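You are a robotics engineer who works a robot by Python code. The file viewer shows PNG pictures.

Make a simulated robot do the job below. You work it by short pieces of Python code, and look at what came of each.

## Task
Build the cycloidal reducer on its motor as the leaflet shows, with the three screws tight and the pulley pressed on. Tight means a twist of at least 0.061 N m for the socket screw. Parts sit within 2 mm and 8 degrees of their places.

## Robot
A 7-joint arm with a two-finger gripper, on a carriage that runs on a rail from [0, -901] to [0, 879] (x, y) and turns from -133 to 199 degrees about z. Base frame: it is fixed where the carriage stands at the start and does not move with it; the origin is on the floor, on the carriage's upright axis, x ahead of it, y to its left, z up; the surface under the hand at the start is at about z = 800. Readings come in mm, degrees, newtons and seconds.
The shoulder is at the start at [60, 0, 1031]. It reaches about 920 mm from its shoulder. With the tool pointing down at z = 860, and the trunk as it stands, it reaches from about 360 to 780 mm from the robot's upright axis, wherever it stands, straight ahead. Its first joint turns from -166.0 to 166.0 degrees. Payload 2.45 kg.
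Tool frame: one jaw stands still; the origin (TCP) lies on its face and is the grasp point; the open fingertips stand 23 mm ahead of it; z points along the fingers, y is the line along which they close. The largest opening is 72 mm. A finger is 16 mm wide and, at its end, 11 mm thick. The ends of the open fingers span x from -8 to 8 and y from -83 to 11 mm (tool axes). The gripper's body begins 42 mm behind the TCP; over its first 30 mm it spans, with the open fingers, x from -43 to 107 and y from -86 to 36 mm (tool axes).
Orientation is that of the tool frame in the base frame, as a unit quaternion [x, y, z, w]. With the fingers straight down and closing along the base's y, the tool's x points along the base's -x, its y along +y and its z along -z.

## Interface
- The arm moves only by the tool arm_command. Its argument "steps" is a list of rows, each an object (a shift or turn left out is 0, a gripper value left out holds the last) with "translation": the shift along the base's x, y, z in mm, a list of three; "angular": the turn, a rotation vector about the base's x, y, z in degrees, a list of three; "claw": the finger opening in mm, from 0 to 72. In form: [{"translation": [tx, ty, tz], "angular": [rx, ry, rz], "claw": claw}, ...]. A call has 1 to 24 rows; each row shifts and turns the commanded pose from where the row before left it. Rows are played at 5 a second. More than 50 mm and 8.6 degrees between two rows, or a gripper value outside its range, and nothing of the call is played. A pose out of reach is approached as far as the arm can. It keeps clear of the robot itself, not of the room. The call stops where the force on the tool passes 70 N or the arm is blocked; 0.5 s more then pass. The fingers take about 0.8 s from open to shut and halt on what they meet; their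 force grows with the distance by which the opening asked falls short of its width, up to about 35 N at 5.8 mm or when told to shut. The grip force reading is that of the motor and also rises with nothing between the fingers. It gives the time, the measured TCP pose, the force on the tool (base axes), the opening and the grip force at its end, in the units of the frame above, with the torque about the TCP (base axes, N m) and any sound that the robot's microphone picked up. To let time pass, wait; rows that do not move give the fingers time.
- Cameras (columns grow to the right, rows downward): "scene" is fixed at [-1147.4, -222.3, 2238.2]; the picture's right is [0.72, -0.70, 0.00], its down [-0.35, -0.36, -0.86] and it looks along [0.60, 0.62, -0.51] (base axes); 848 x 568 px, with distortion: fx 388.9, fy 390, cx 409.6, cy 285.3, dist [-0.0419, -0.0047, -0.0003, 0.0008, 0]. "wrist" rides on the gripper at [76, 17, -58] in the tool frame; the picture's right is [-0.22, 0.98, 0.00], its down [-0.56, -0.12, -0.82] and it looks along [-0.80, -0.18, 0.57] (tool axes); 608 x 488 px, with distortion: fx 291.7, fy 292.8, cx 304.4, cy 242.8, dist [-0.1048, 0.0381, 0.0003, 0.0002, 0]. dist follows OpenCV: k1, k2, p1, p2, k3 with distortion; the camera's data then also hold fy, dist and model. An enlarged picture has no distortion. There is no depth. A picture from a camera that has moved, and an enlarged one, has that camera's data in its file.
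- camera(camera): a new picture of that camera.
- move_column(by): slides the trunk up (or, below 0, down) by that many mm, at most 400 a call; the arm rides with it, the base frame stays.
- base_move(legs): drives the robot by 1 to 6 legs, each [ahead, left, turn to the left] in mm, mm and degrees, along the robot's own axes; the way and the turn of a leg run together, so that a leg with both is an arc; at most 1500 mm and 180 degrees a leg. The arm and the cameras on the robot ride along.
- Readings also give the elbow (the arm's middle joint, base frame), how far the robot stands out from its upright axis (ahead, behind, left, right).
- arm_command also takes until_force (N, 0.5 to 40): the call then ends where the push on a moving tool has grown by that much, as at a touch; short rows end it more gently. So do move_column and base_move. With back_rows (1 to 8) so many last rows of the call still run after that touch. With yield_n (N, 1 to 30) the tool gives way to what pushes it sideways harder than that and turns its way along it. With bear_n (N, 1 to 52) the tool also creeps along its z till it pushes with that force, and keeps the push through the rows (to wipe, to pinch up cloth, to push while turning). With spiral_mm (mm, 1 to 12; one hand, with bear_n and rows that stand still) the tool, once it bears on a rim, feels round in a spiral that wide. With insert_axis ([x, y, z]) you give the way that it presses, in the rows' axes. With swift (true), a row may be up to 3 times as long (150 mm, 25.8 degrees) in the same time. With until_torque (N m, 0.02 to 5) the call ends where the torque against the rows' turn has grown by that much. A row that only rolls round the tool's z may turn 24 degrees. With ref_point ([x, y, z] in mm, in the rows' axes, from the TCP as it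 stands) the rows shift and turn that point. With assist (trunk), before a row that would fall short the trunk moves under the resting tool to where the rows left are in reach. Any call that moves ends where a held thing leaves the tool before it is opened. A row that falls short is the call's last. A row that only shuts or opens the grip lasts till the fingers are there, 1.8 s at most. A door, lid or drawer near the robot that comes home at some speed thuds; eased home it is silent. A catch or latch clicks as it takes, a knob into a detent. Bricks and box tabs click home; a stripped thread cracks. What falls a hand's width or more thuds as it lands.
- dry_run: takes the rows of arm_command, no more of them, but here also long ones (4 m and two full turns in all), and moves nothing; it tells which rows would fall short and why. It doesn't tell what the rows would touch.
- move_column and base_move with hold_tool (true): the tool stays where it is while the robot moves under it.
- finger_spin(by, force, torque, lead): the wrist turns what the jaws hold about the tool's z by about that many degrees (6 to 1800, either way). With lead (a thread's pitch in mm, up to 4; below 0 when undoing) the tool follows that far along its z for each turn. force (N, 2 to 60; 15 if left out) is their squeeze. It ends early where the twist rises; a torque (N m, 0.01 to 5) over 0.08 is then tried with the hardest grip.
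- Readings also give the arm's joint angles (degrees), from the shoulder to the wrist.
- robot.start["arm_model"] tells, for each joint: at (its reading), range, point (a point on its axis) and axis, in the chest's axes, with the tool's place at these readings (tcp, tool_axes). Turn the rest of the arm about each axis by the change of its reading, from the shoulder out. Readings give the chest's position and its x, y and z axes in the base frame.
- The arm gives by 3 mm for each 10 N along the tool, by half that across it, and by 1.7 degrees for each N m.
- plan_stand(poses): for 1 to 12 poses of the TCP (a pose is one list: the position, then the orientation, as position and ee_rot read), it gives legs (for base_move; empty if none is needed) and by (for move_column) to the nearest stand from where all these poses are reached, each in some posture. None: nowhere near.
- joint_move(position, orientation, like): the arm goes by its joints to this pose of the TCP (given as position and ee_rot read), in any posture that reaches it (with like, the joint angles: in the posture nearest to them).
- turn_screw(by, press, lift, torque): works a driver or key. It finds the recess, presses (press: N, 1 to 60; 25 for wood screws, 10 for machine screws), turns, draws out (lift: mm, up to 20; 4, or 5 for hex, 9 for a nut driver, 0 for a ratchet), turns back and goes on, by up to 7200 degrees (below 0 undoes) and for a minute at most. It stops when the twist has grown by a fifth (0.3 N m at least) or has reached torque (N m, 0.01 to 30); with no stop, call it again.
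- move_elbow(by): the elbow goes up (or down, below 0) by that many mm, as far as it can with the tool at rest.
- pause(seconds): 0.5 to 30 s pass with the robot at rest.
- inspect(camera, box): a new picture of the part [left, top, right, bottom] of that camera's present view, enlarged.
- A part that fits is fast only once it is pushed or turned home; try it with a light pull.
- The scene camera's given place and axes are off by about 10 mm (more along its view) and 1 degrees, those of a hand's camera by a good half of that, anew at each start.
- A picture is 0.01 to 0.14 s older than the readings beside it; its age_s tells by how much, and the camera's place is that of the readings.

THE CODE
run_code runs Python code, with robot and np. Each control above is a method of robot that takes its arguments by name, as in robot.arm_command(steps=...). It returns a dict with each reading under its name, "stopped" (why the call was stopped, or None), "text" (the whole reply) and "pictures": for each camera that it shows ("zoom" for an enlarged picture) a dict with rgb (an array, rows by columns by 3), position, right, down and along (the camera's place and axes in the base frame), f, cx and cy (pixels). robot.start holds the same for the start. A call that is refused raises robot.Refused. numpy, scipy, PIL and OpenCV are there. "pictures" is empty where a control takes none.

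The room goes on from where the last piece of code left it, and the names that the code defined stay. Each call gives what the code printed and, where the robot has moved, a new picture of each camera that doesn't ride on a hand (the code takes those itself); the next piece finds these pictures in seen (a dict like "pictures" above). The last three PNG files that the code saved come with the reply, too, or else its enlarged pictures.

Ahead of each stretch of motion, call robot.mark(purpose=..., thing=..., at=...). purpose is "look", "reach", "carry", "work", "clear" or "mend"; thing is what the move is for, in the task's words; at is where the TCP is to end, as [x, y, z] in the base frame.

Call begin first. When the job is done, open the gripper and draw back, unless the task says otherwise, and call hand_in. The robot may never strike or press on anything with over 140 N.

Request:
begin()

```text
The code runs in /workdir/runs/start0.
time: 0.0
position: [459.3, -97.3, 1101.4]
ee_rot: [0.0, 1.0, 0.0, 0.0]
contact_force: [0.2, 0.1, -0.4]
torque: [0.0, -0.02, 0.01]
width: 71.9
gripper_force: 0.1
joint angles: [15.4, 11.1, 2.0, 110.8, -19.2, 68.3, -31.9]
elbow: [172.1, -26.2, 1422.5]
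trunk travel left (down, up): [-514.0, 76.0]
robot x, y, heading: [0.5, -4.0, 0.3]
stands out: [521.0, 228.0, 1089.0, 1111.0]
chest position: [0.2, 0.0, 1032.4]
chest axes: [[1.0, 0.0, 0.0], [0.0, 1.0, 0.0], [0.0, 0.0, 1.0]]
at 0 s; pictures: scene
```

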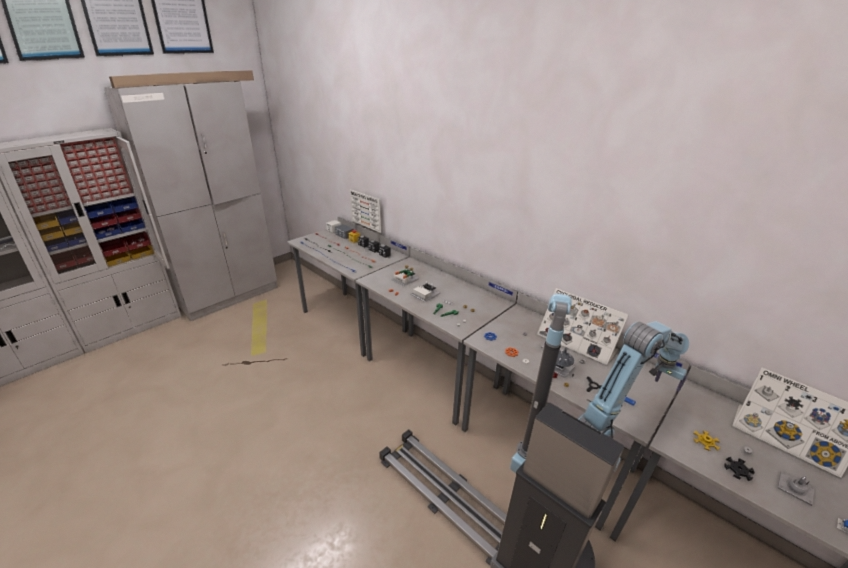

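```python
from PIL import Image
import json
print(robot.start.keys())
print({k:v for k,v in robot.start.items() if k not in ('pictures','text')})
r=robot.inspect(camera='scene', box=[520,275,660,385]); 
Image.fromarray(r['pictures']['zoom']['rgb']).save('a.png')
print({k:v for k,v in r['pictures']['zoom'].items() if k!='rgb'}, r['pictures']['zoom']['rgb'].shape)
r=robot.inspect(camera='scene', box=[460,300,680,440]); 
Image.fromarray(r['pictures']['zoom']['rgb']).save('b.png')
r=robot.camera(camera='wrist'); 
Image.fromarray(r['pictures']['wrist']['rgb']).save('c.png')
print({k:v for k,v in r['pictures']['wrist'].items() if k!='rgb'})
```

```text
dict_keys(['stopped', 'text', 'time', 'position', 'ee_rot', 'contact_force', 'torque', 'width', 'gripper_force', 'joint angles', 'elbow', 'trunk travel left (down, up)', 'robot x, y, heading', 'stands out', 'chest position', 'chest axes', 'pictures', 'arm_model'])
{'stopped': None, 'time': 0.0, 'position': [459.3, -97.3, 1101.4], 'ee_rot': [0.0, 1.0, 0.0, 0.0], 'contact_force': [0.2, 0.1, -0.4], 'torque': [0.0, -0.02, 0.01], 'width': 71.9, 'gripper_force': 0.1, 'joint angles': [15.4, 11.1, 2.0, 110.8, -19.2, 68.3, -31.9], 'elbow': [172.1, -26.2, 1422.5], 'trunk travel left (down, up)': [-514.0, 76.0], 'robot x, y, heading': [0.5, -4.0, 0.3], 'stands out': [521.0, 228.0, 1089.0, 1111.0], 'chest position': [0.2, 0.0, 1032.4], 'chest axes': [[1.0, 0.0, 0.0], [0.0, 1.0, 0.0], [0.0, 0.0, 1.0]], 'arm_model': {'at': [15.36, 11.06, 1.96, 110.82, -19.17, 68.25, -31.92], 'range': [[-164.0, 164.0], [-84.0, 118.0], [-147.0, 147.0], [2.0, 147.0], [-164.0, 164.0], [-164.0, 164.0], [-172.0, 172.0]], 'point': [[60.0, 0.0, -168.4], [60.0, 0.0, 0.0], [82.5, -6.2, 119.5], [171.6, -29.3, 391.0], [277.0, -54.3, 368.8], [459.2, -97.1, 252.4], [459.2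, -97.1, 182.4]], 'axis': [[0.0, 0.0, -1.0], [0.2649, 0.9643, 0.0], [0.1849, -0.0508, 0.9814], [0.2324, 0.9726, 0.0065], [0.8268, -0.194, -0.528], [0.458, 0.7349, -0.5002], [0.0, -0.0001, -1.0]], 'slides': [False, False, False, False, False, False, False], 'tcp': [459.2, -97.1, 70.8], 'tool_axes': [[-1.0, 0.0001, 0.0], [0.0001, 1.0, -0.0001], [0.0, -0.0001, -1.0]]}}
{'position': array([-1147.4,  -222.3,  2238.2]), 'right': array([ 0.7174, -0.6967,  0.    ]), 'down': array([-0.3537, -0.3642, -0.8615]), 'along': array([ 0.6002,  0.618 , -0.5077]), 'f': 1985.0, 'cx': -511.1, 'cy': 52.9, 'age_s': 0.104} (572, 848, 3)
{'position': array([ 382.5,  -80. , 1159.9]), 'right': array([0.2171, 0.9761, 0.0013]), 'down': array([ 0.559 , -0.1254,  0.8197]), 'along': array([ 0.8002, -0.1773, -0.5728]), 'f': 291.7, 'cx': 304.4, 'cy': 242.8, 'fy': 292.8, 'dist': array([-0.1048,  0.0381,  0.0003,  0.0002,  0.    ]), 'model': 'radial', 'age_s': 0.032}
at 0 s; pictures: a.png, b.png, c.png
```

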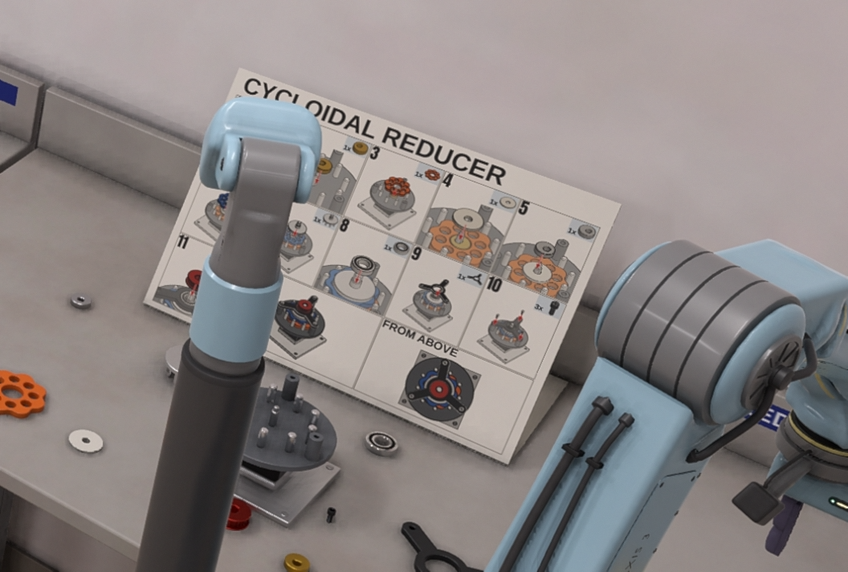

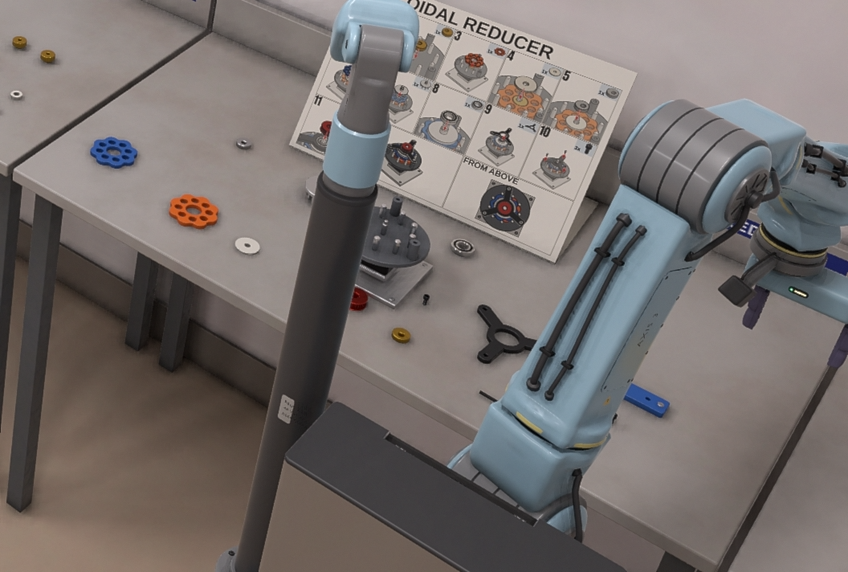

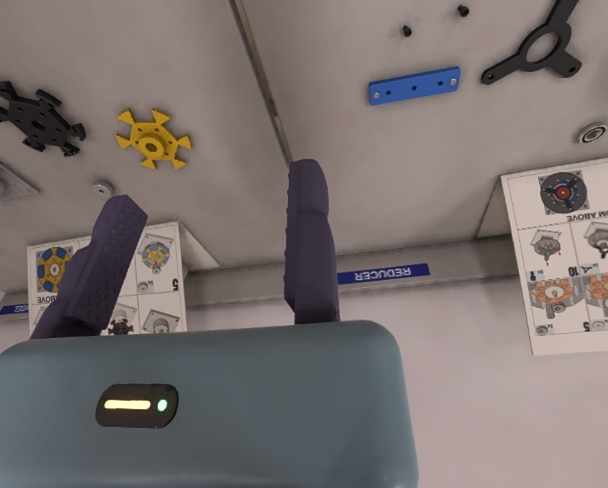

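```python
import cv2
def zoom(cam, box, name=None, rot=False):
    r=robot.inspect(camera=cam, box=[int(b) for b in box]); p=r['pictures']['zoom']
    if name:
        im=p['rgb']
        if rot: im=im[::-1,::-1]
        Image.fromarray(np.ascontiguousarray(im)).save(name)
    return p
z1=zoom('scene',[565,290,625,340],'a.png')
z2=zoom('scene',[540,315,610,365],'b.png')
z3=zoom('wrist',[490,150,608,260],'c.png',True)
print(z1['rgb'].shape,z3['rgb'].shape)
```

```text
(572, 848, 3) (486, 608, 3)
at 0 s; pictures: a.png, b.png, c.png
```

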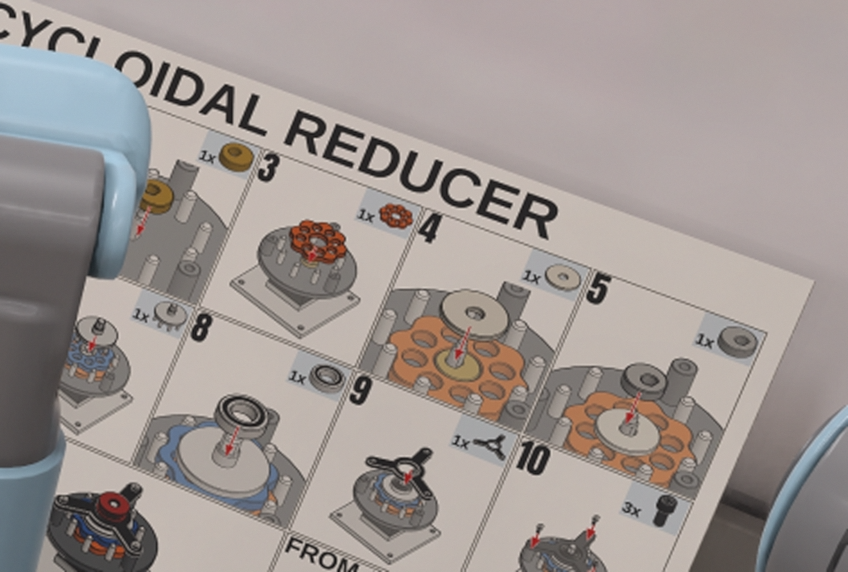

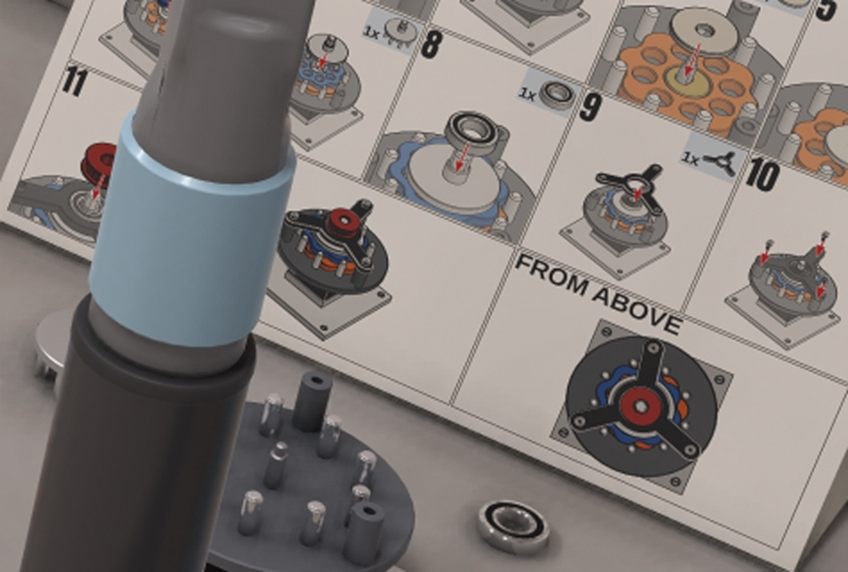

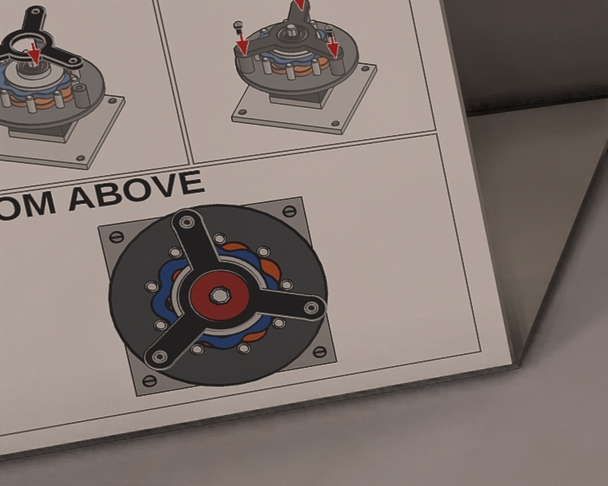

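```python
from scipy.spatial.transform import Rotation as Rot
np.set_printoptions(precision=2,suppress=True)
def ray(p,u,v):
    f=p['f']; fy=p.get('fy',f)
    if 'dist' in p and p['dist'] is not None:
        K=np.array([[f,0,p['cx']],[0,fy,p['cy']],[0,0,1.]])
        x,y=cv2.undistortPointsIter(np.array([[[u,v]]],float),K,np.array(p['dist'],float),None,None,(cv2.TERM_CRITERIA_COUNT|cv2.TERM_CRITERIA_EPS,50,1e-9))[0,0]
    else: x,y=(u-p['cx'])/f,(v-p['cy'])/fy
    d=np.array(p['right'])*x+np.array(p['down'])*y+np.array(p['along'])
    return np.array(p['position'],float), d/np.linalg.norm(d)
def hit(p,u,v,z):
    o,d=ray(p,u,v); return o+d*(z-o[2])/d[2]
def proj(p,X):
    X=np.atleast_2d(np.array(X,float))-p['position']
    c=np.stack([X@p['right'],X@p['down'],X@p['along']],1)
    x,y=c[:,0]/c[:,2],c[:,1]/c[:,2]
    if 'dist' in p and p['dist'] is not None:
        k1,k2,p1,p2,k3=p['dist']; r2=x*x+y*y; s=1+k1*r2+k2*r2**2+k3*r2**3
        x,y=x*s+2*p1*x*y+p2*(r2+2*x*x), y*s+p1*(r2+2*y*y)+2*p2*x*y
    return np.stack([x*p['f']+p['cx'],y*p.get('fy',p['f'])+p['cy']],1)
zb=zoom('scene',[460,300,680,440])
for n,(u,v,z) in dict(blue=(113,151,805),orange=(194,209,805),washer=(247,245,801),greycam=(243,143,805),pulley=(355,297,810),gold=(401,334,805),screw=(426,300,805),bearing=(462,246,805),spider=(508,337,805),bluebar=(650,402,805),key=(485,394,802),base_corner=(391,306,803),base_c2=(432,265,803),leafL=(290,147,800),leafR=(554,263,800),tableFL=(15,177,800),tableFR=(718,568,800)).items():
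    print(n,hit(zb,u,v,z))
w0=robot.camera(camera='wrist')['pictures']['wrist']
for n,(u,v,z) in dict(spider=(543,45,805),bearing=(593,132,805),s1=(407,31,805),s2=(463,11,805),bluebar=(414,85,805),leafR=(500,175,800)).items():
    print(n,hit(w0,u,v,z))
zoom('scene',[575,375,645,425],'a.png');zoom('wrist',[350,0,500,120],'b.png',True);zoom('wrist',[470,0,608,160],'c.png',True)
```

```text
blue [478.78 762.34 805.  ]
orange [449.84 592.82 805.  ]
washer [440.65 495.53 801.  ]
greycam [646.29 628.66 805.  ]
pulley [444.11 328.11 810.  ]
gold [428.45 251.4  805.  ]
screw [515.44 257.9  805.  ]
bearing [660.4  272.81 805.  ]
spider [527.32 147.6  805.  ]
bluebar [544.65 -29.02 805.  ]
key [408.63 125.75 802.  ]
base_corner [471.43 287.1  803.  ]
base_c2 [592.35 285.52 803.  ]
leafL [697.66 573.22 800.  ]
leafR [726.87 165.34 800.  ]
tableFL [320.14 833.78 800.  ]
tableFR [ 345.71 -174.    800.  ]
spider [559.95 155.07 805.  ]
bearing [697.25 278.03 805.  ]
s1 [516.22   3.5  805.  ]
s2 [508.77  59.53 805.  ]
bluebar [578.67  14.65 805.  ]
leafR [763.86 171.72 800.  ]
at 0 s; pictures: a.png, b.png, c.png
```

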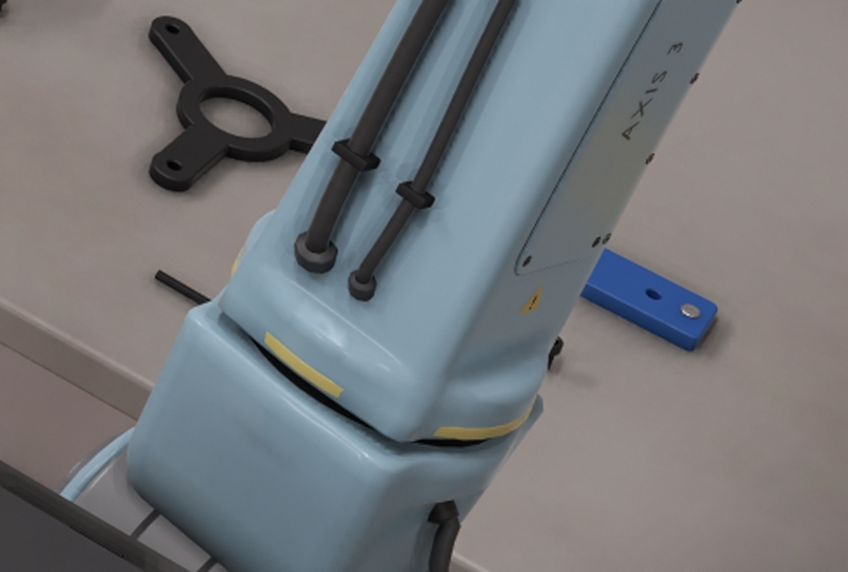

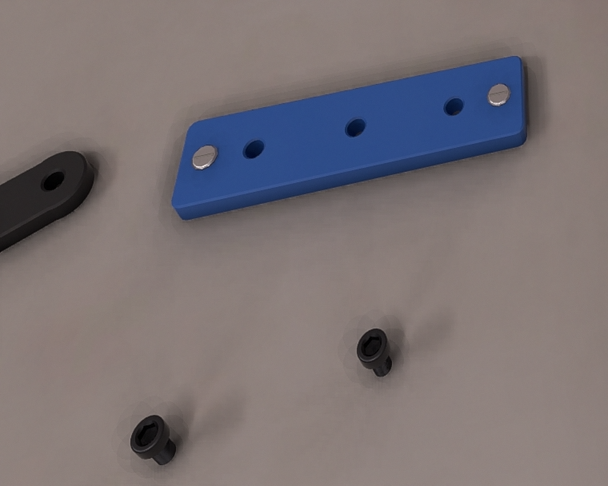

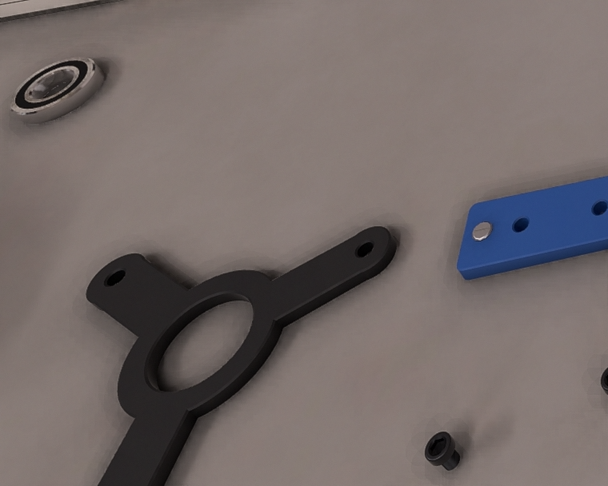

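```python
zs_m=zoom('scene',[552,345,592,375],'a.png');zs_g=zoom('scene',[548,368,588,395],'b.png');zs_l=zoom('scene',[480,325,545,370],'c.png')
print(zs_m['f'],zs_g['f'],zs_l['f'])
```

```text
5245.7 5245.7 4893.7
at 0 s; pictures: a.png, b.png, c.png
```

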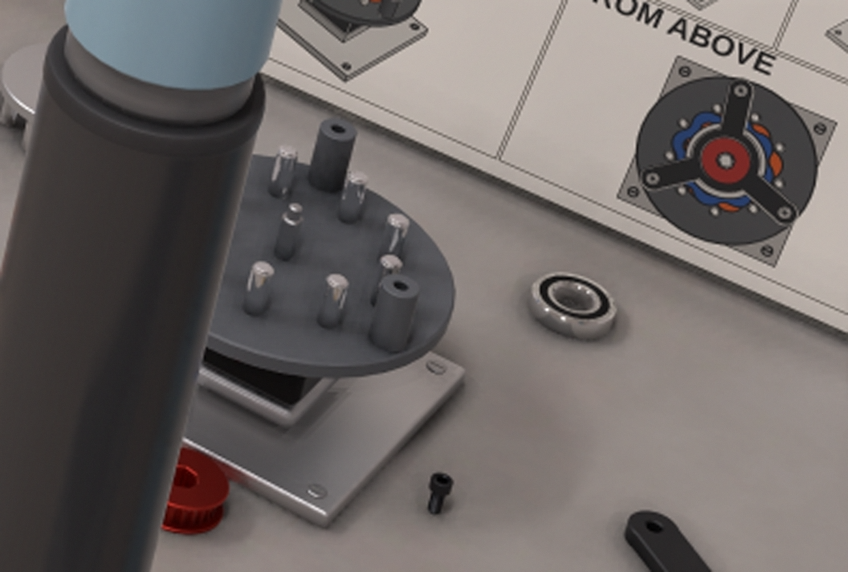

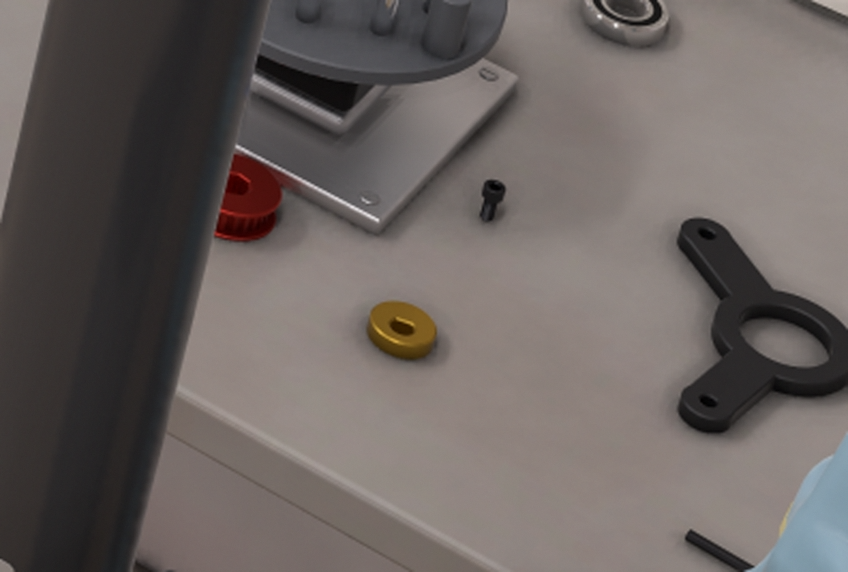

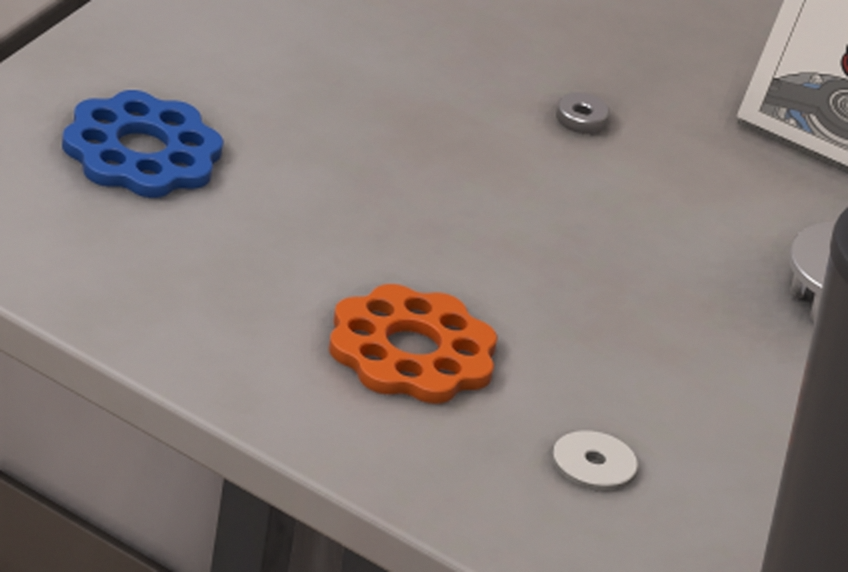

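```python
robot.mark(purpose='reach',thing='motor and its parts',at=[459,303,1101])
r=robot.base_move(legs=[[0,400,0]])
print(r['text'])
w1=robot.camera(camera='wrist')['pictures']['wrist']
Image.fromarray(np.ascontiguousarray(w1['rgb'][::-1,::-1])).save('a.png')
```

```text
time: 2.9
position: [458.4, 301.7, 1102.1]
ee_rot: [0.003, 1.0, 0.001, 0.0]
contact_force: [-0.3, -0.1, 1.1]
torque: [-0.05, 0.01, -0.01]
width: 71.9
gripper_force: 0.0
joint angles: [15.4, 11.1, 2.0, 110.8, -19.2, 68.3, -31.9]
elbow: [172.2, 373.9, 1423.9]
trunk travel left (down, up): [-514.0, 76.0]
robot x, y, heading: [0.9, 402.9, -0.3]
stands out: [521.0, 228.0, 687.0, 1515.0]
chest position: [-0.3, 402.6, 1030.5]
chest axes: [[1.0, -0.0069, 0.0002], [0.0069, 1.0, 0.0001], [-0.0002, -0.0001, 1.0]]
at 3 s; pictures: scene, a.png
```

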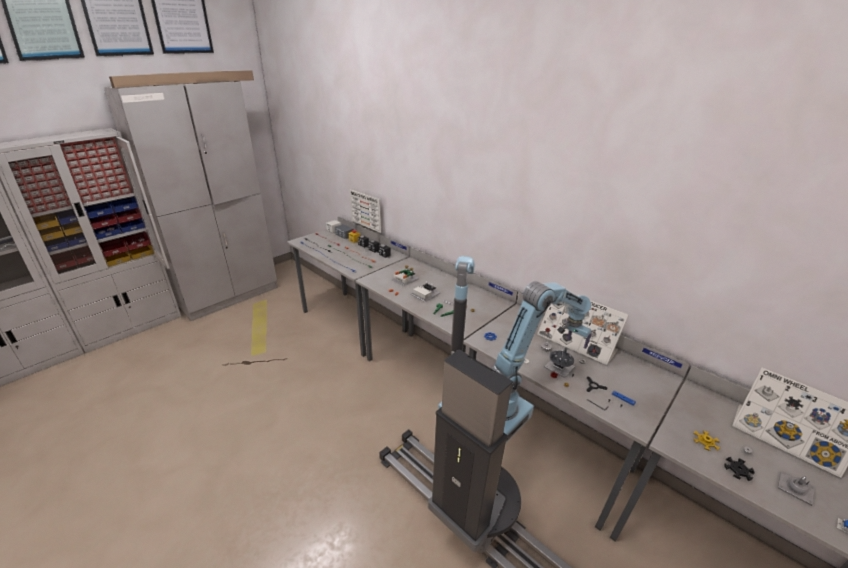

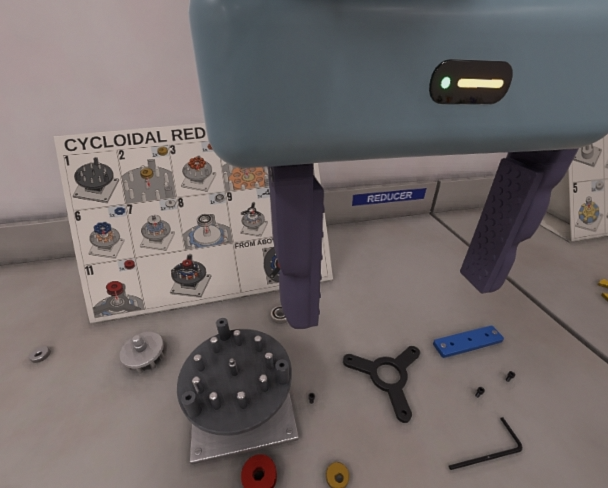

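```python
def flip(p):
    q=dict(p); h,w=p['rgb'].shape[:2]
    q['rgb']=np.ascontiguousarray(p['rgb'][::-1,::-1]); q['right']=-np.array(p['right']); q['down']=-np.array(p['down'])
    q['cx']=w-1-p['cx']; q['cy']=h-1-p['cy']
    if 'dist' in p: 
        d=np.array(p['dist']).copy(); d[2]*=-1; d[3]*=-1; q['dist']=d
    return q
def save(p,name,s=1):
    im=Image.fromarray(p['rgb'] if isinstance(p,dict) else p)
    if s!=1: im=im.resize((int(im.width*s),int(im.height*s)),Image.BICUBIC)
    im.save(name)
def wz(box,name=None,s=1):
    l,t,r_,b=box
    p=flip(robot.inspect(camera='wrist',box=[int(round(x)) for x in (608-r_,488-b,608-l,488-t)])['pictures']['zoom'])
    if name: save(p,name,s)
    return p
def wcam(name=None,s=1):
    p=flip(robot.camera(camera='wrist')['pictures']['wrist'])
    if name: save(p,name,s)
    return p
W1=wcam()
wz([60,135,175,215],'a.png',1.5);wz([68,195,180,270],'b.png',1.5);wz([78,245,225,320],'c.png',1.5)
```

```text
at 3 s; pictures: a.png, b.png, c.png
```

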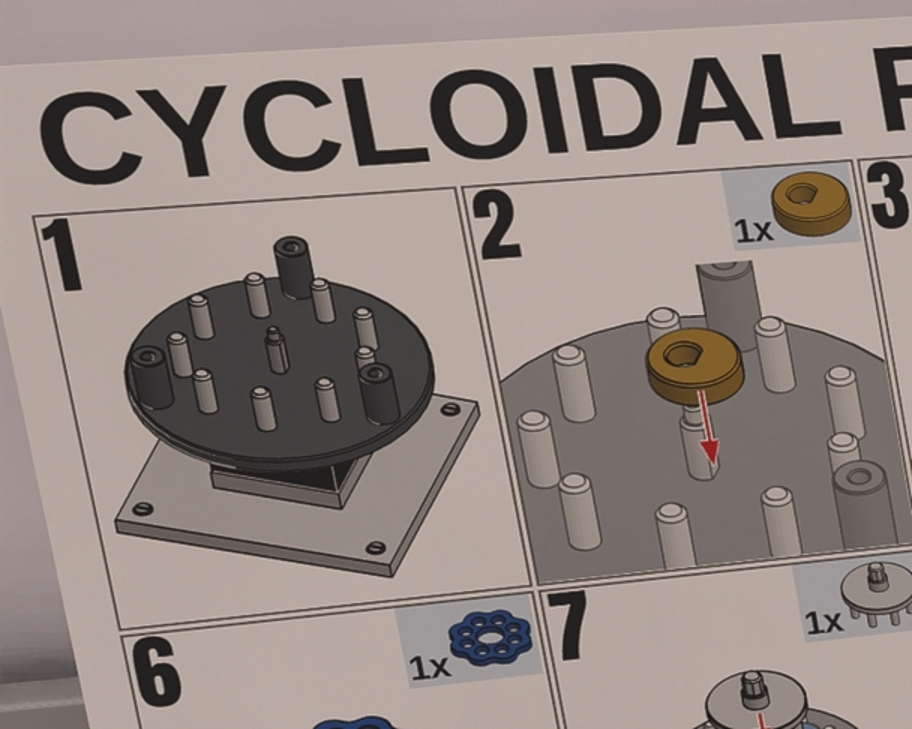

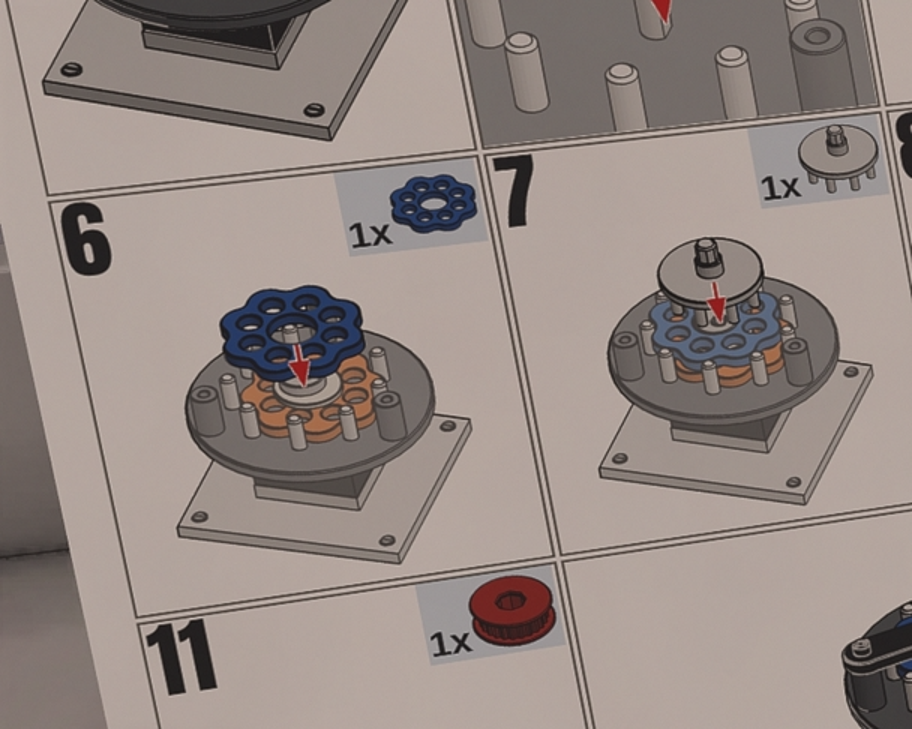

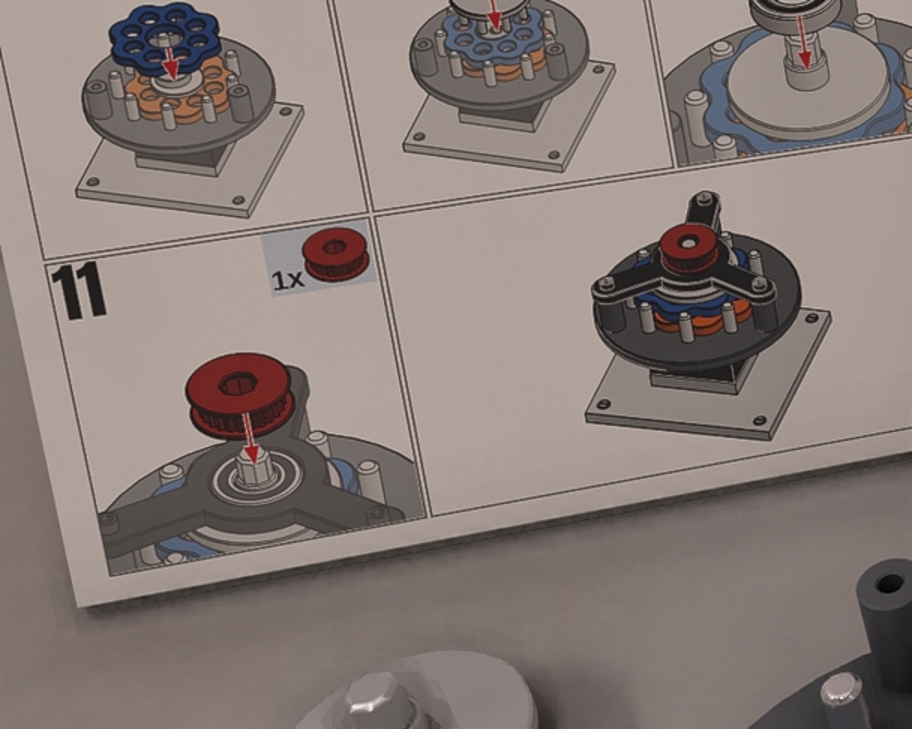

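```python
A_motor=wz([165,310,305,440],'a.png',1.5);A_gold=wz([235,425,365,488],'b.png',1.5);A_out=wz([20,310,175,385],'c.png',1.5)
for p in (A_motor,A_gold,A_out): print({k:v for k,v in p.items() if k!='rgb'})
```

```text
{'position': array([ 381.7,  320.9, 1160.1]), 'right': array([-0.22, -0.97, -0.  ]), 'down': array([-0.56,  0.13, -0.82]), 'along': array([ 0.8 , -0.18, -0.57]), 'f': 1005.6, 'cx': 553.9, 'cy': -225.10000000000002, 'age_s': 0.035}
{'position': array([ 381.7,  320.9, 1160.1]), 'right': array([-0.22, -0.97, -0.  ]), 'down': array([-0.56,  0.13, -0.82]), 'along': array([ 0.8 , -0.18, -0.57]), 'f': 1279.8, 'cx': 319.7, 'cy': -672.3, 'age_s': 0.035}
{'position': array([ 381.7,  320.9, 1160.1]), 'right': array([-0.22, -0.97, -0.  ]), 'down': array([-0.56,  0.13, -0.82]), 'along': array([ 0.8 , -0.18, -0.57]), 'f': 1021.0, 'cx': 1068.4, 'cy': -136.79999999999995, 'age_s': 0.035}
at 3 s; pictures: a.png, b.png, c.png
```

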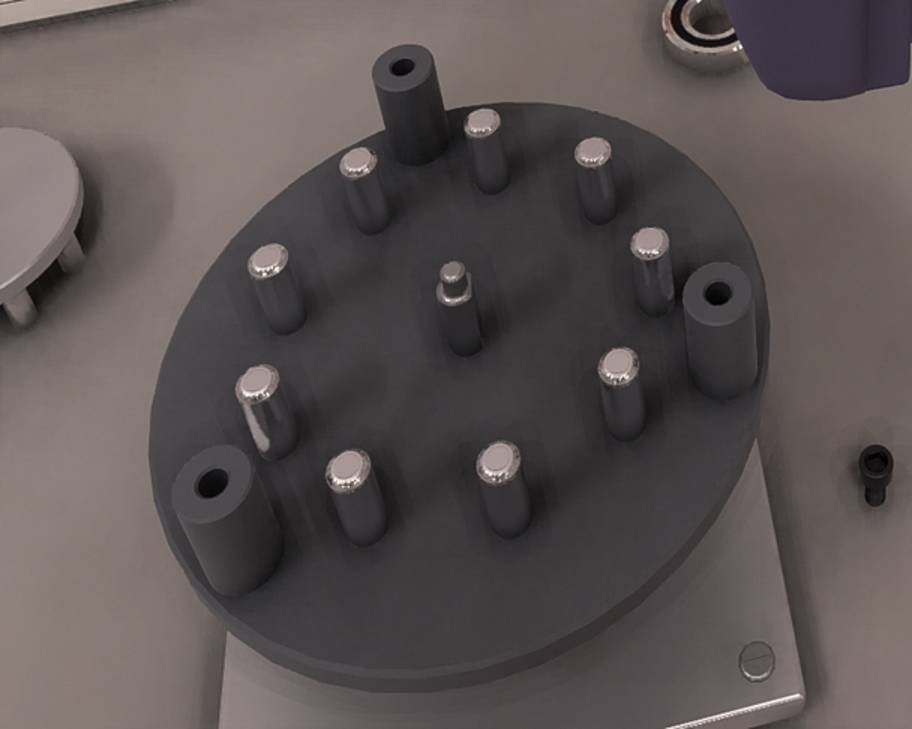

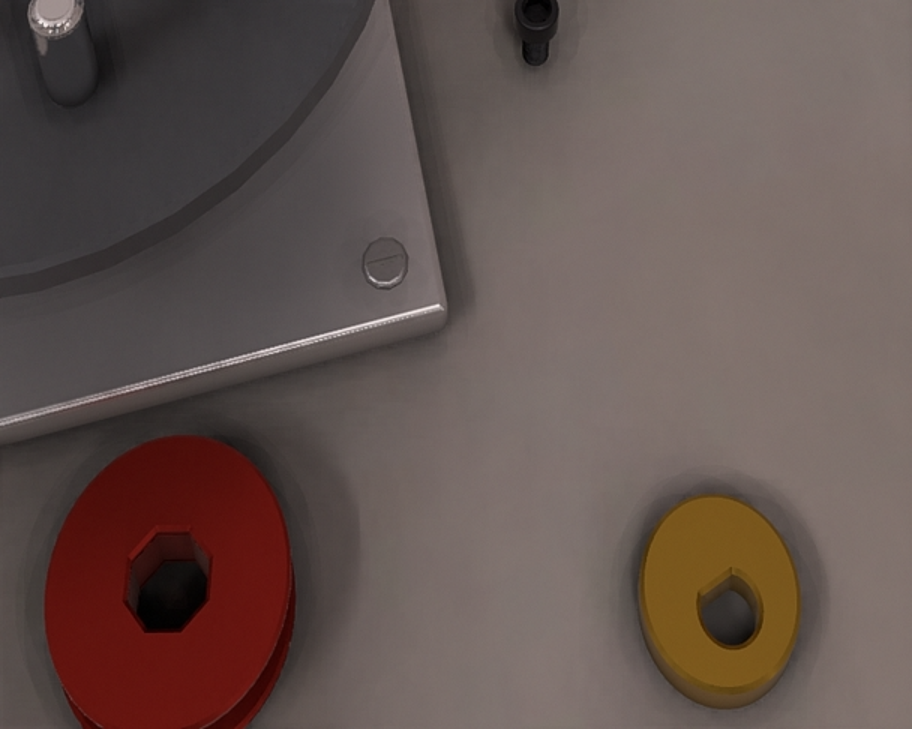

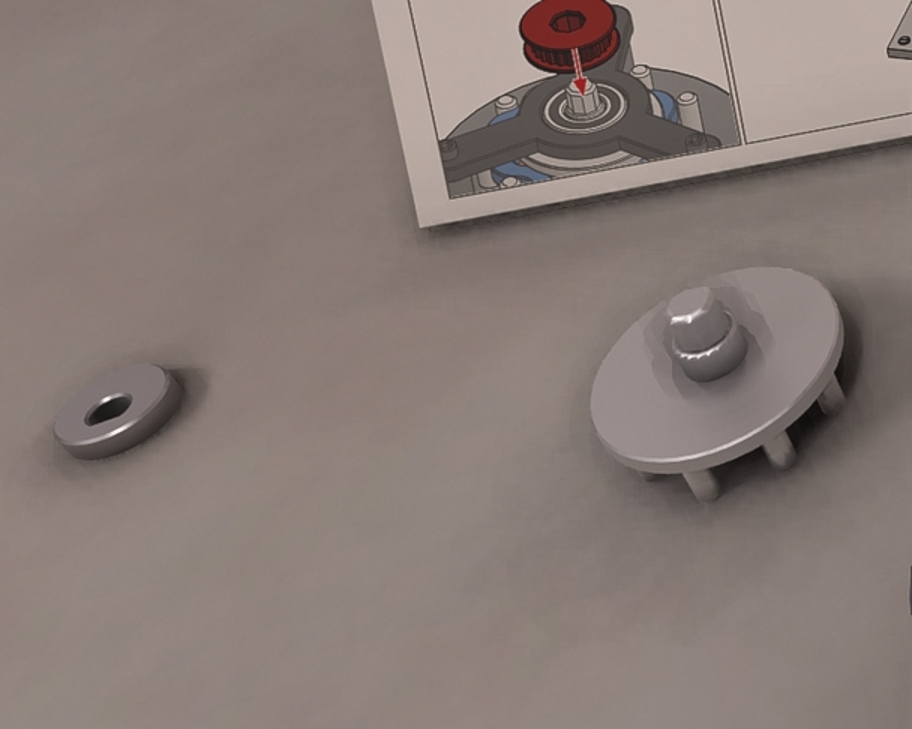

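```python
S_motor=zoom('scene',[540,342,584,382],'a.png');S_key=zoom('scene',[578,372,642,416],'b.png');A_key=wz([425,315,545,480],'c.png',1.5)
```

```text
at 3 s; pictures: a.png, b.png, c.png
```

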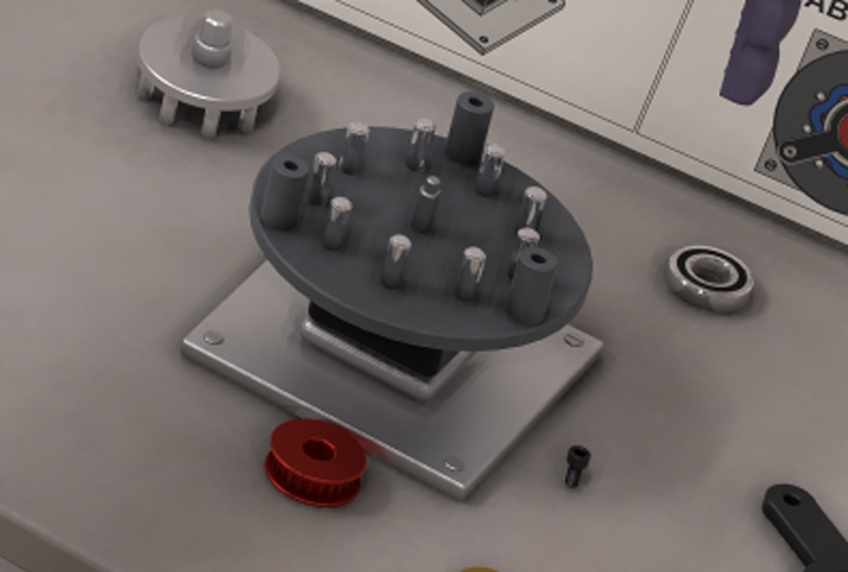

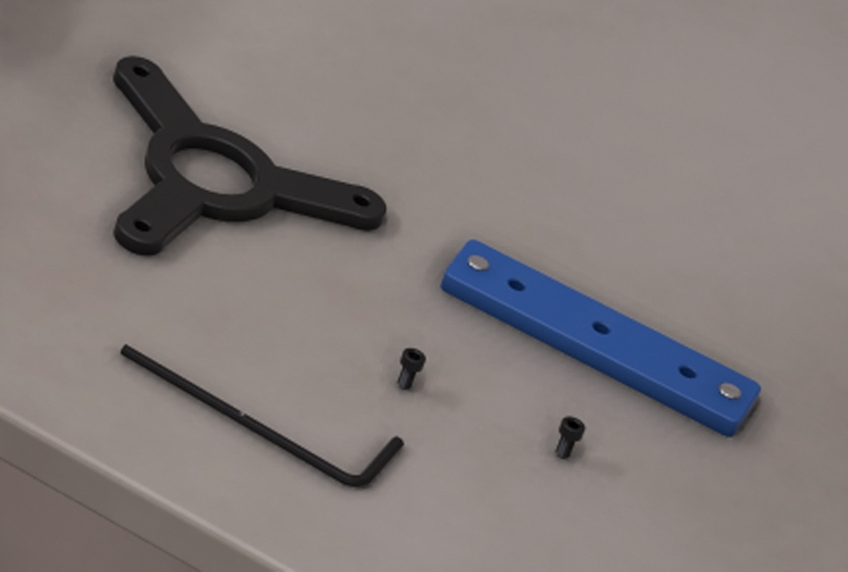

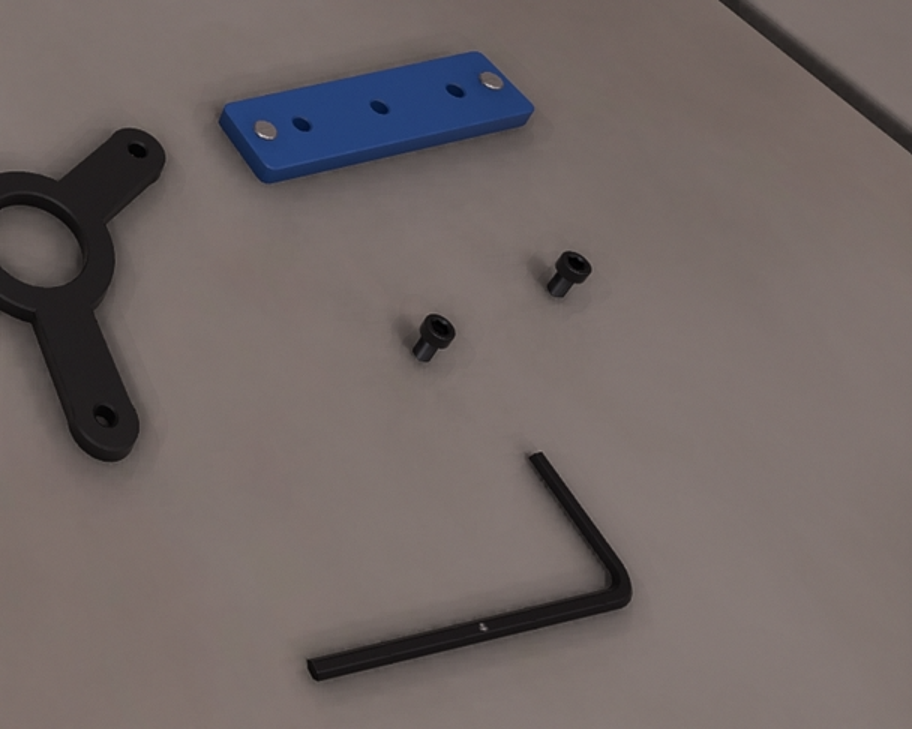

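```python
A_shaft=wz([210,348,260,388],'a.png',1.5);L2=wz([116,143,178,205],'b.png',1.5);L3=wz([165,140,235,200],'c.png',1.5)
print(A_shaft['f'],L2['f'])
```

```text
3283.4 2148.7
at 3 s; pictures: a.png, b.png, c.png
```

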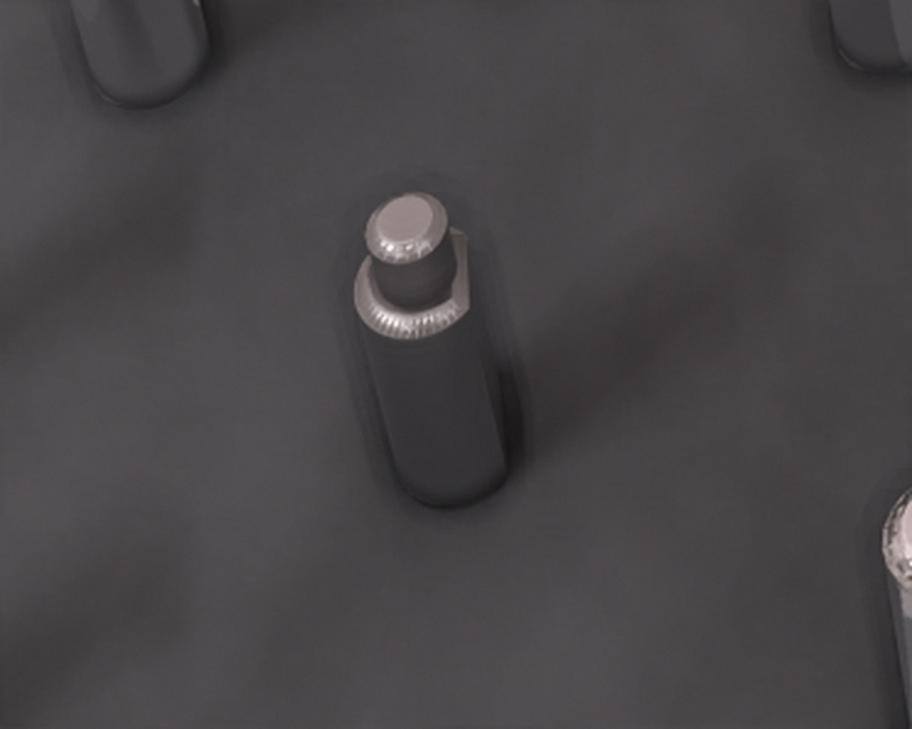

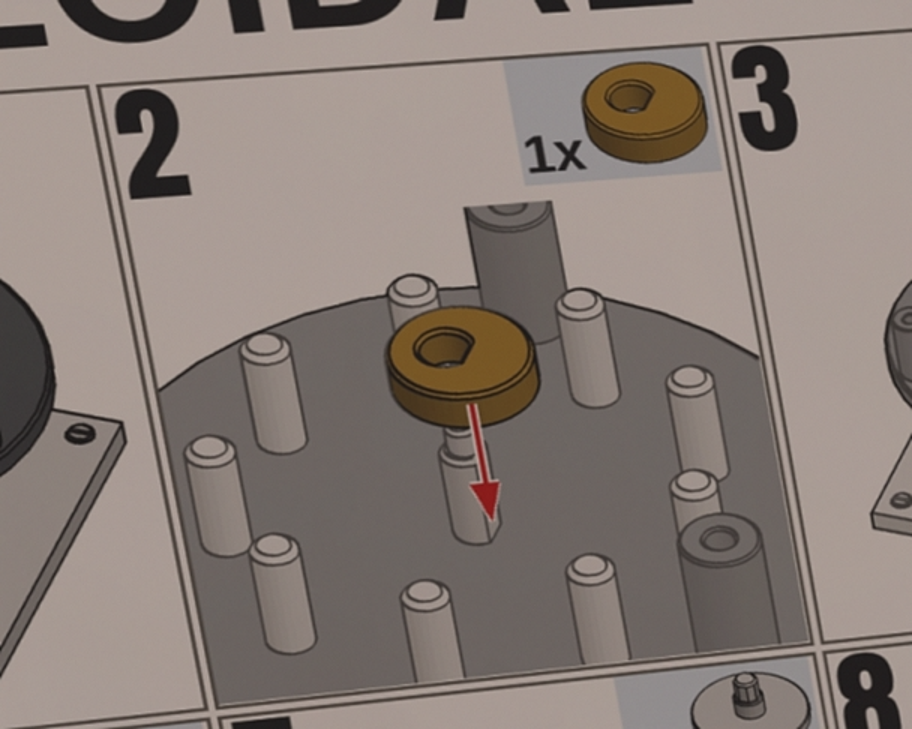

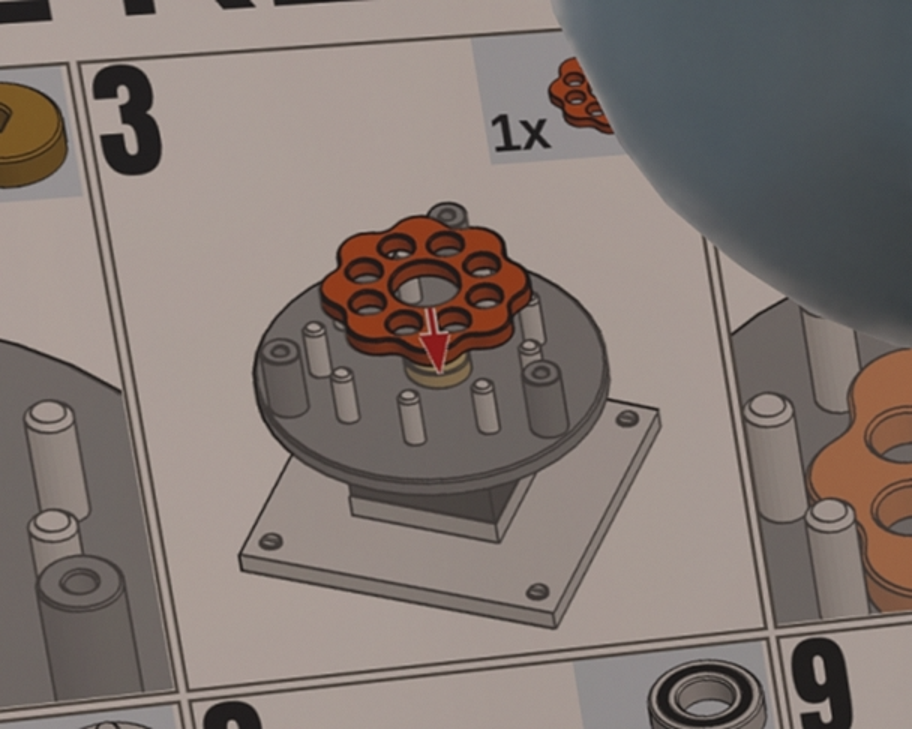

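```python
L6=wz([78,205,135,262],'a.png',1.5);L7=wz([130,200,185,255],'b.png',1.5);L8=wz([178,190,240,252],'c.png',1.5)
```

```text
at 3 s; pictures: a.png, b.png, c.png
```

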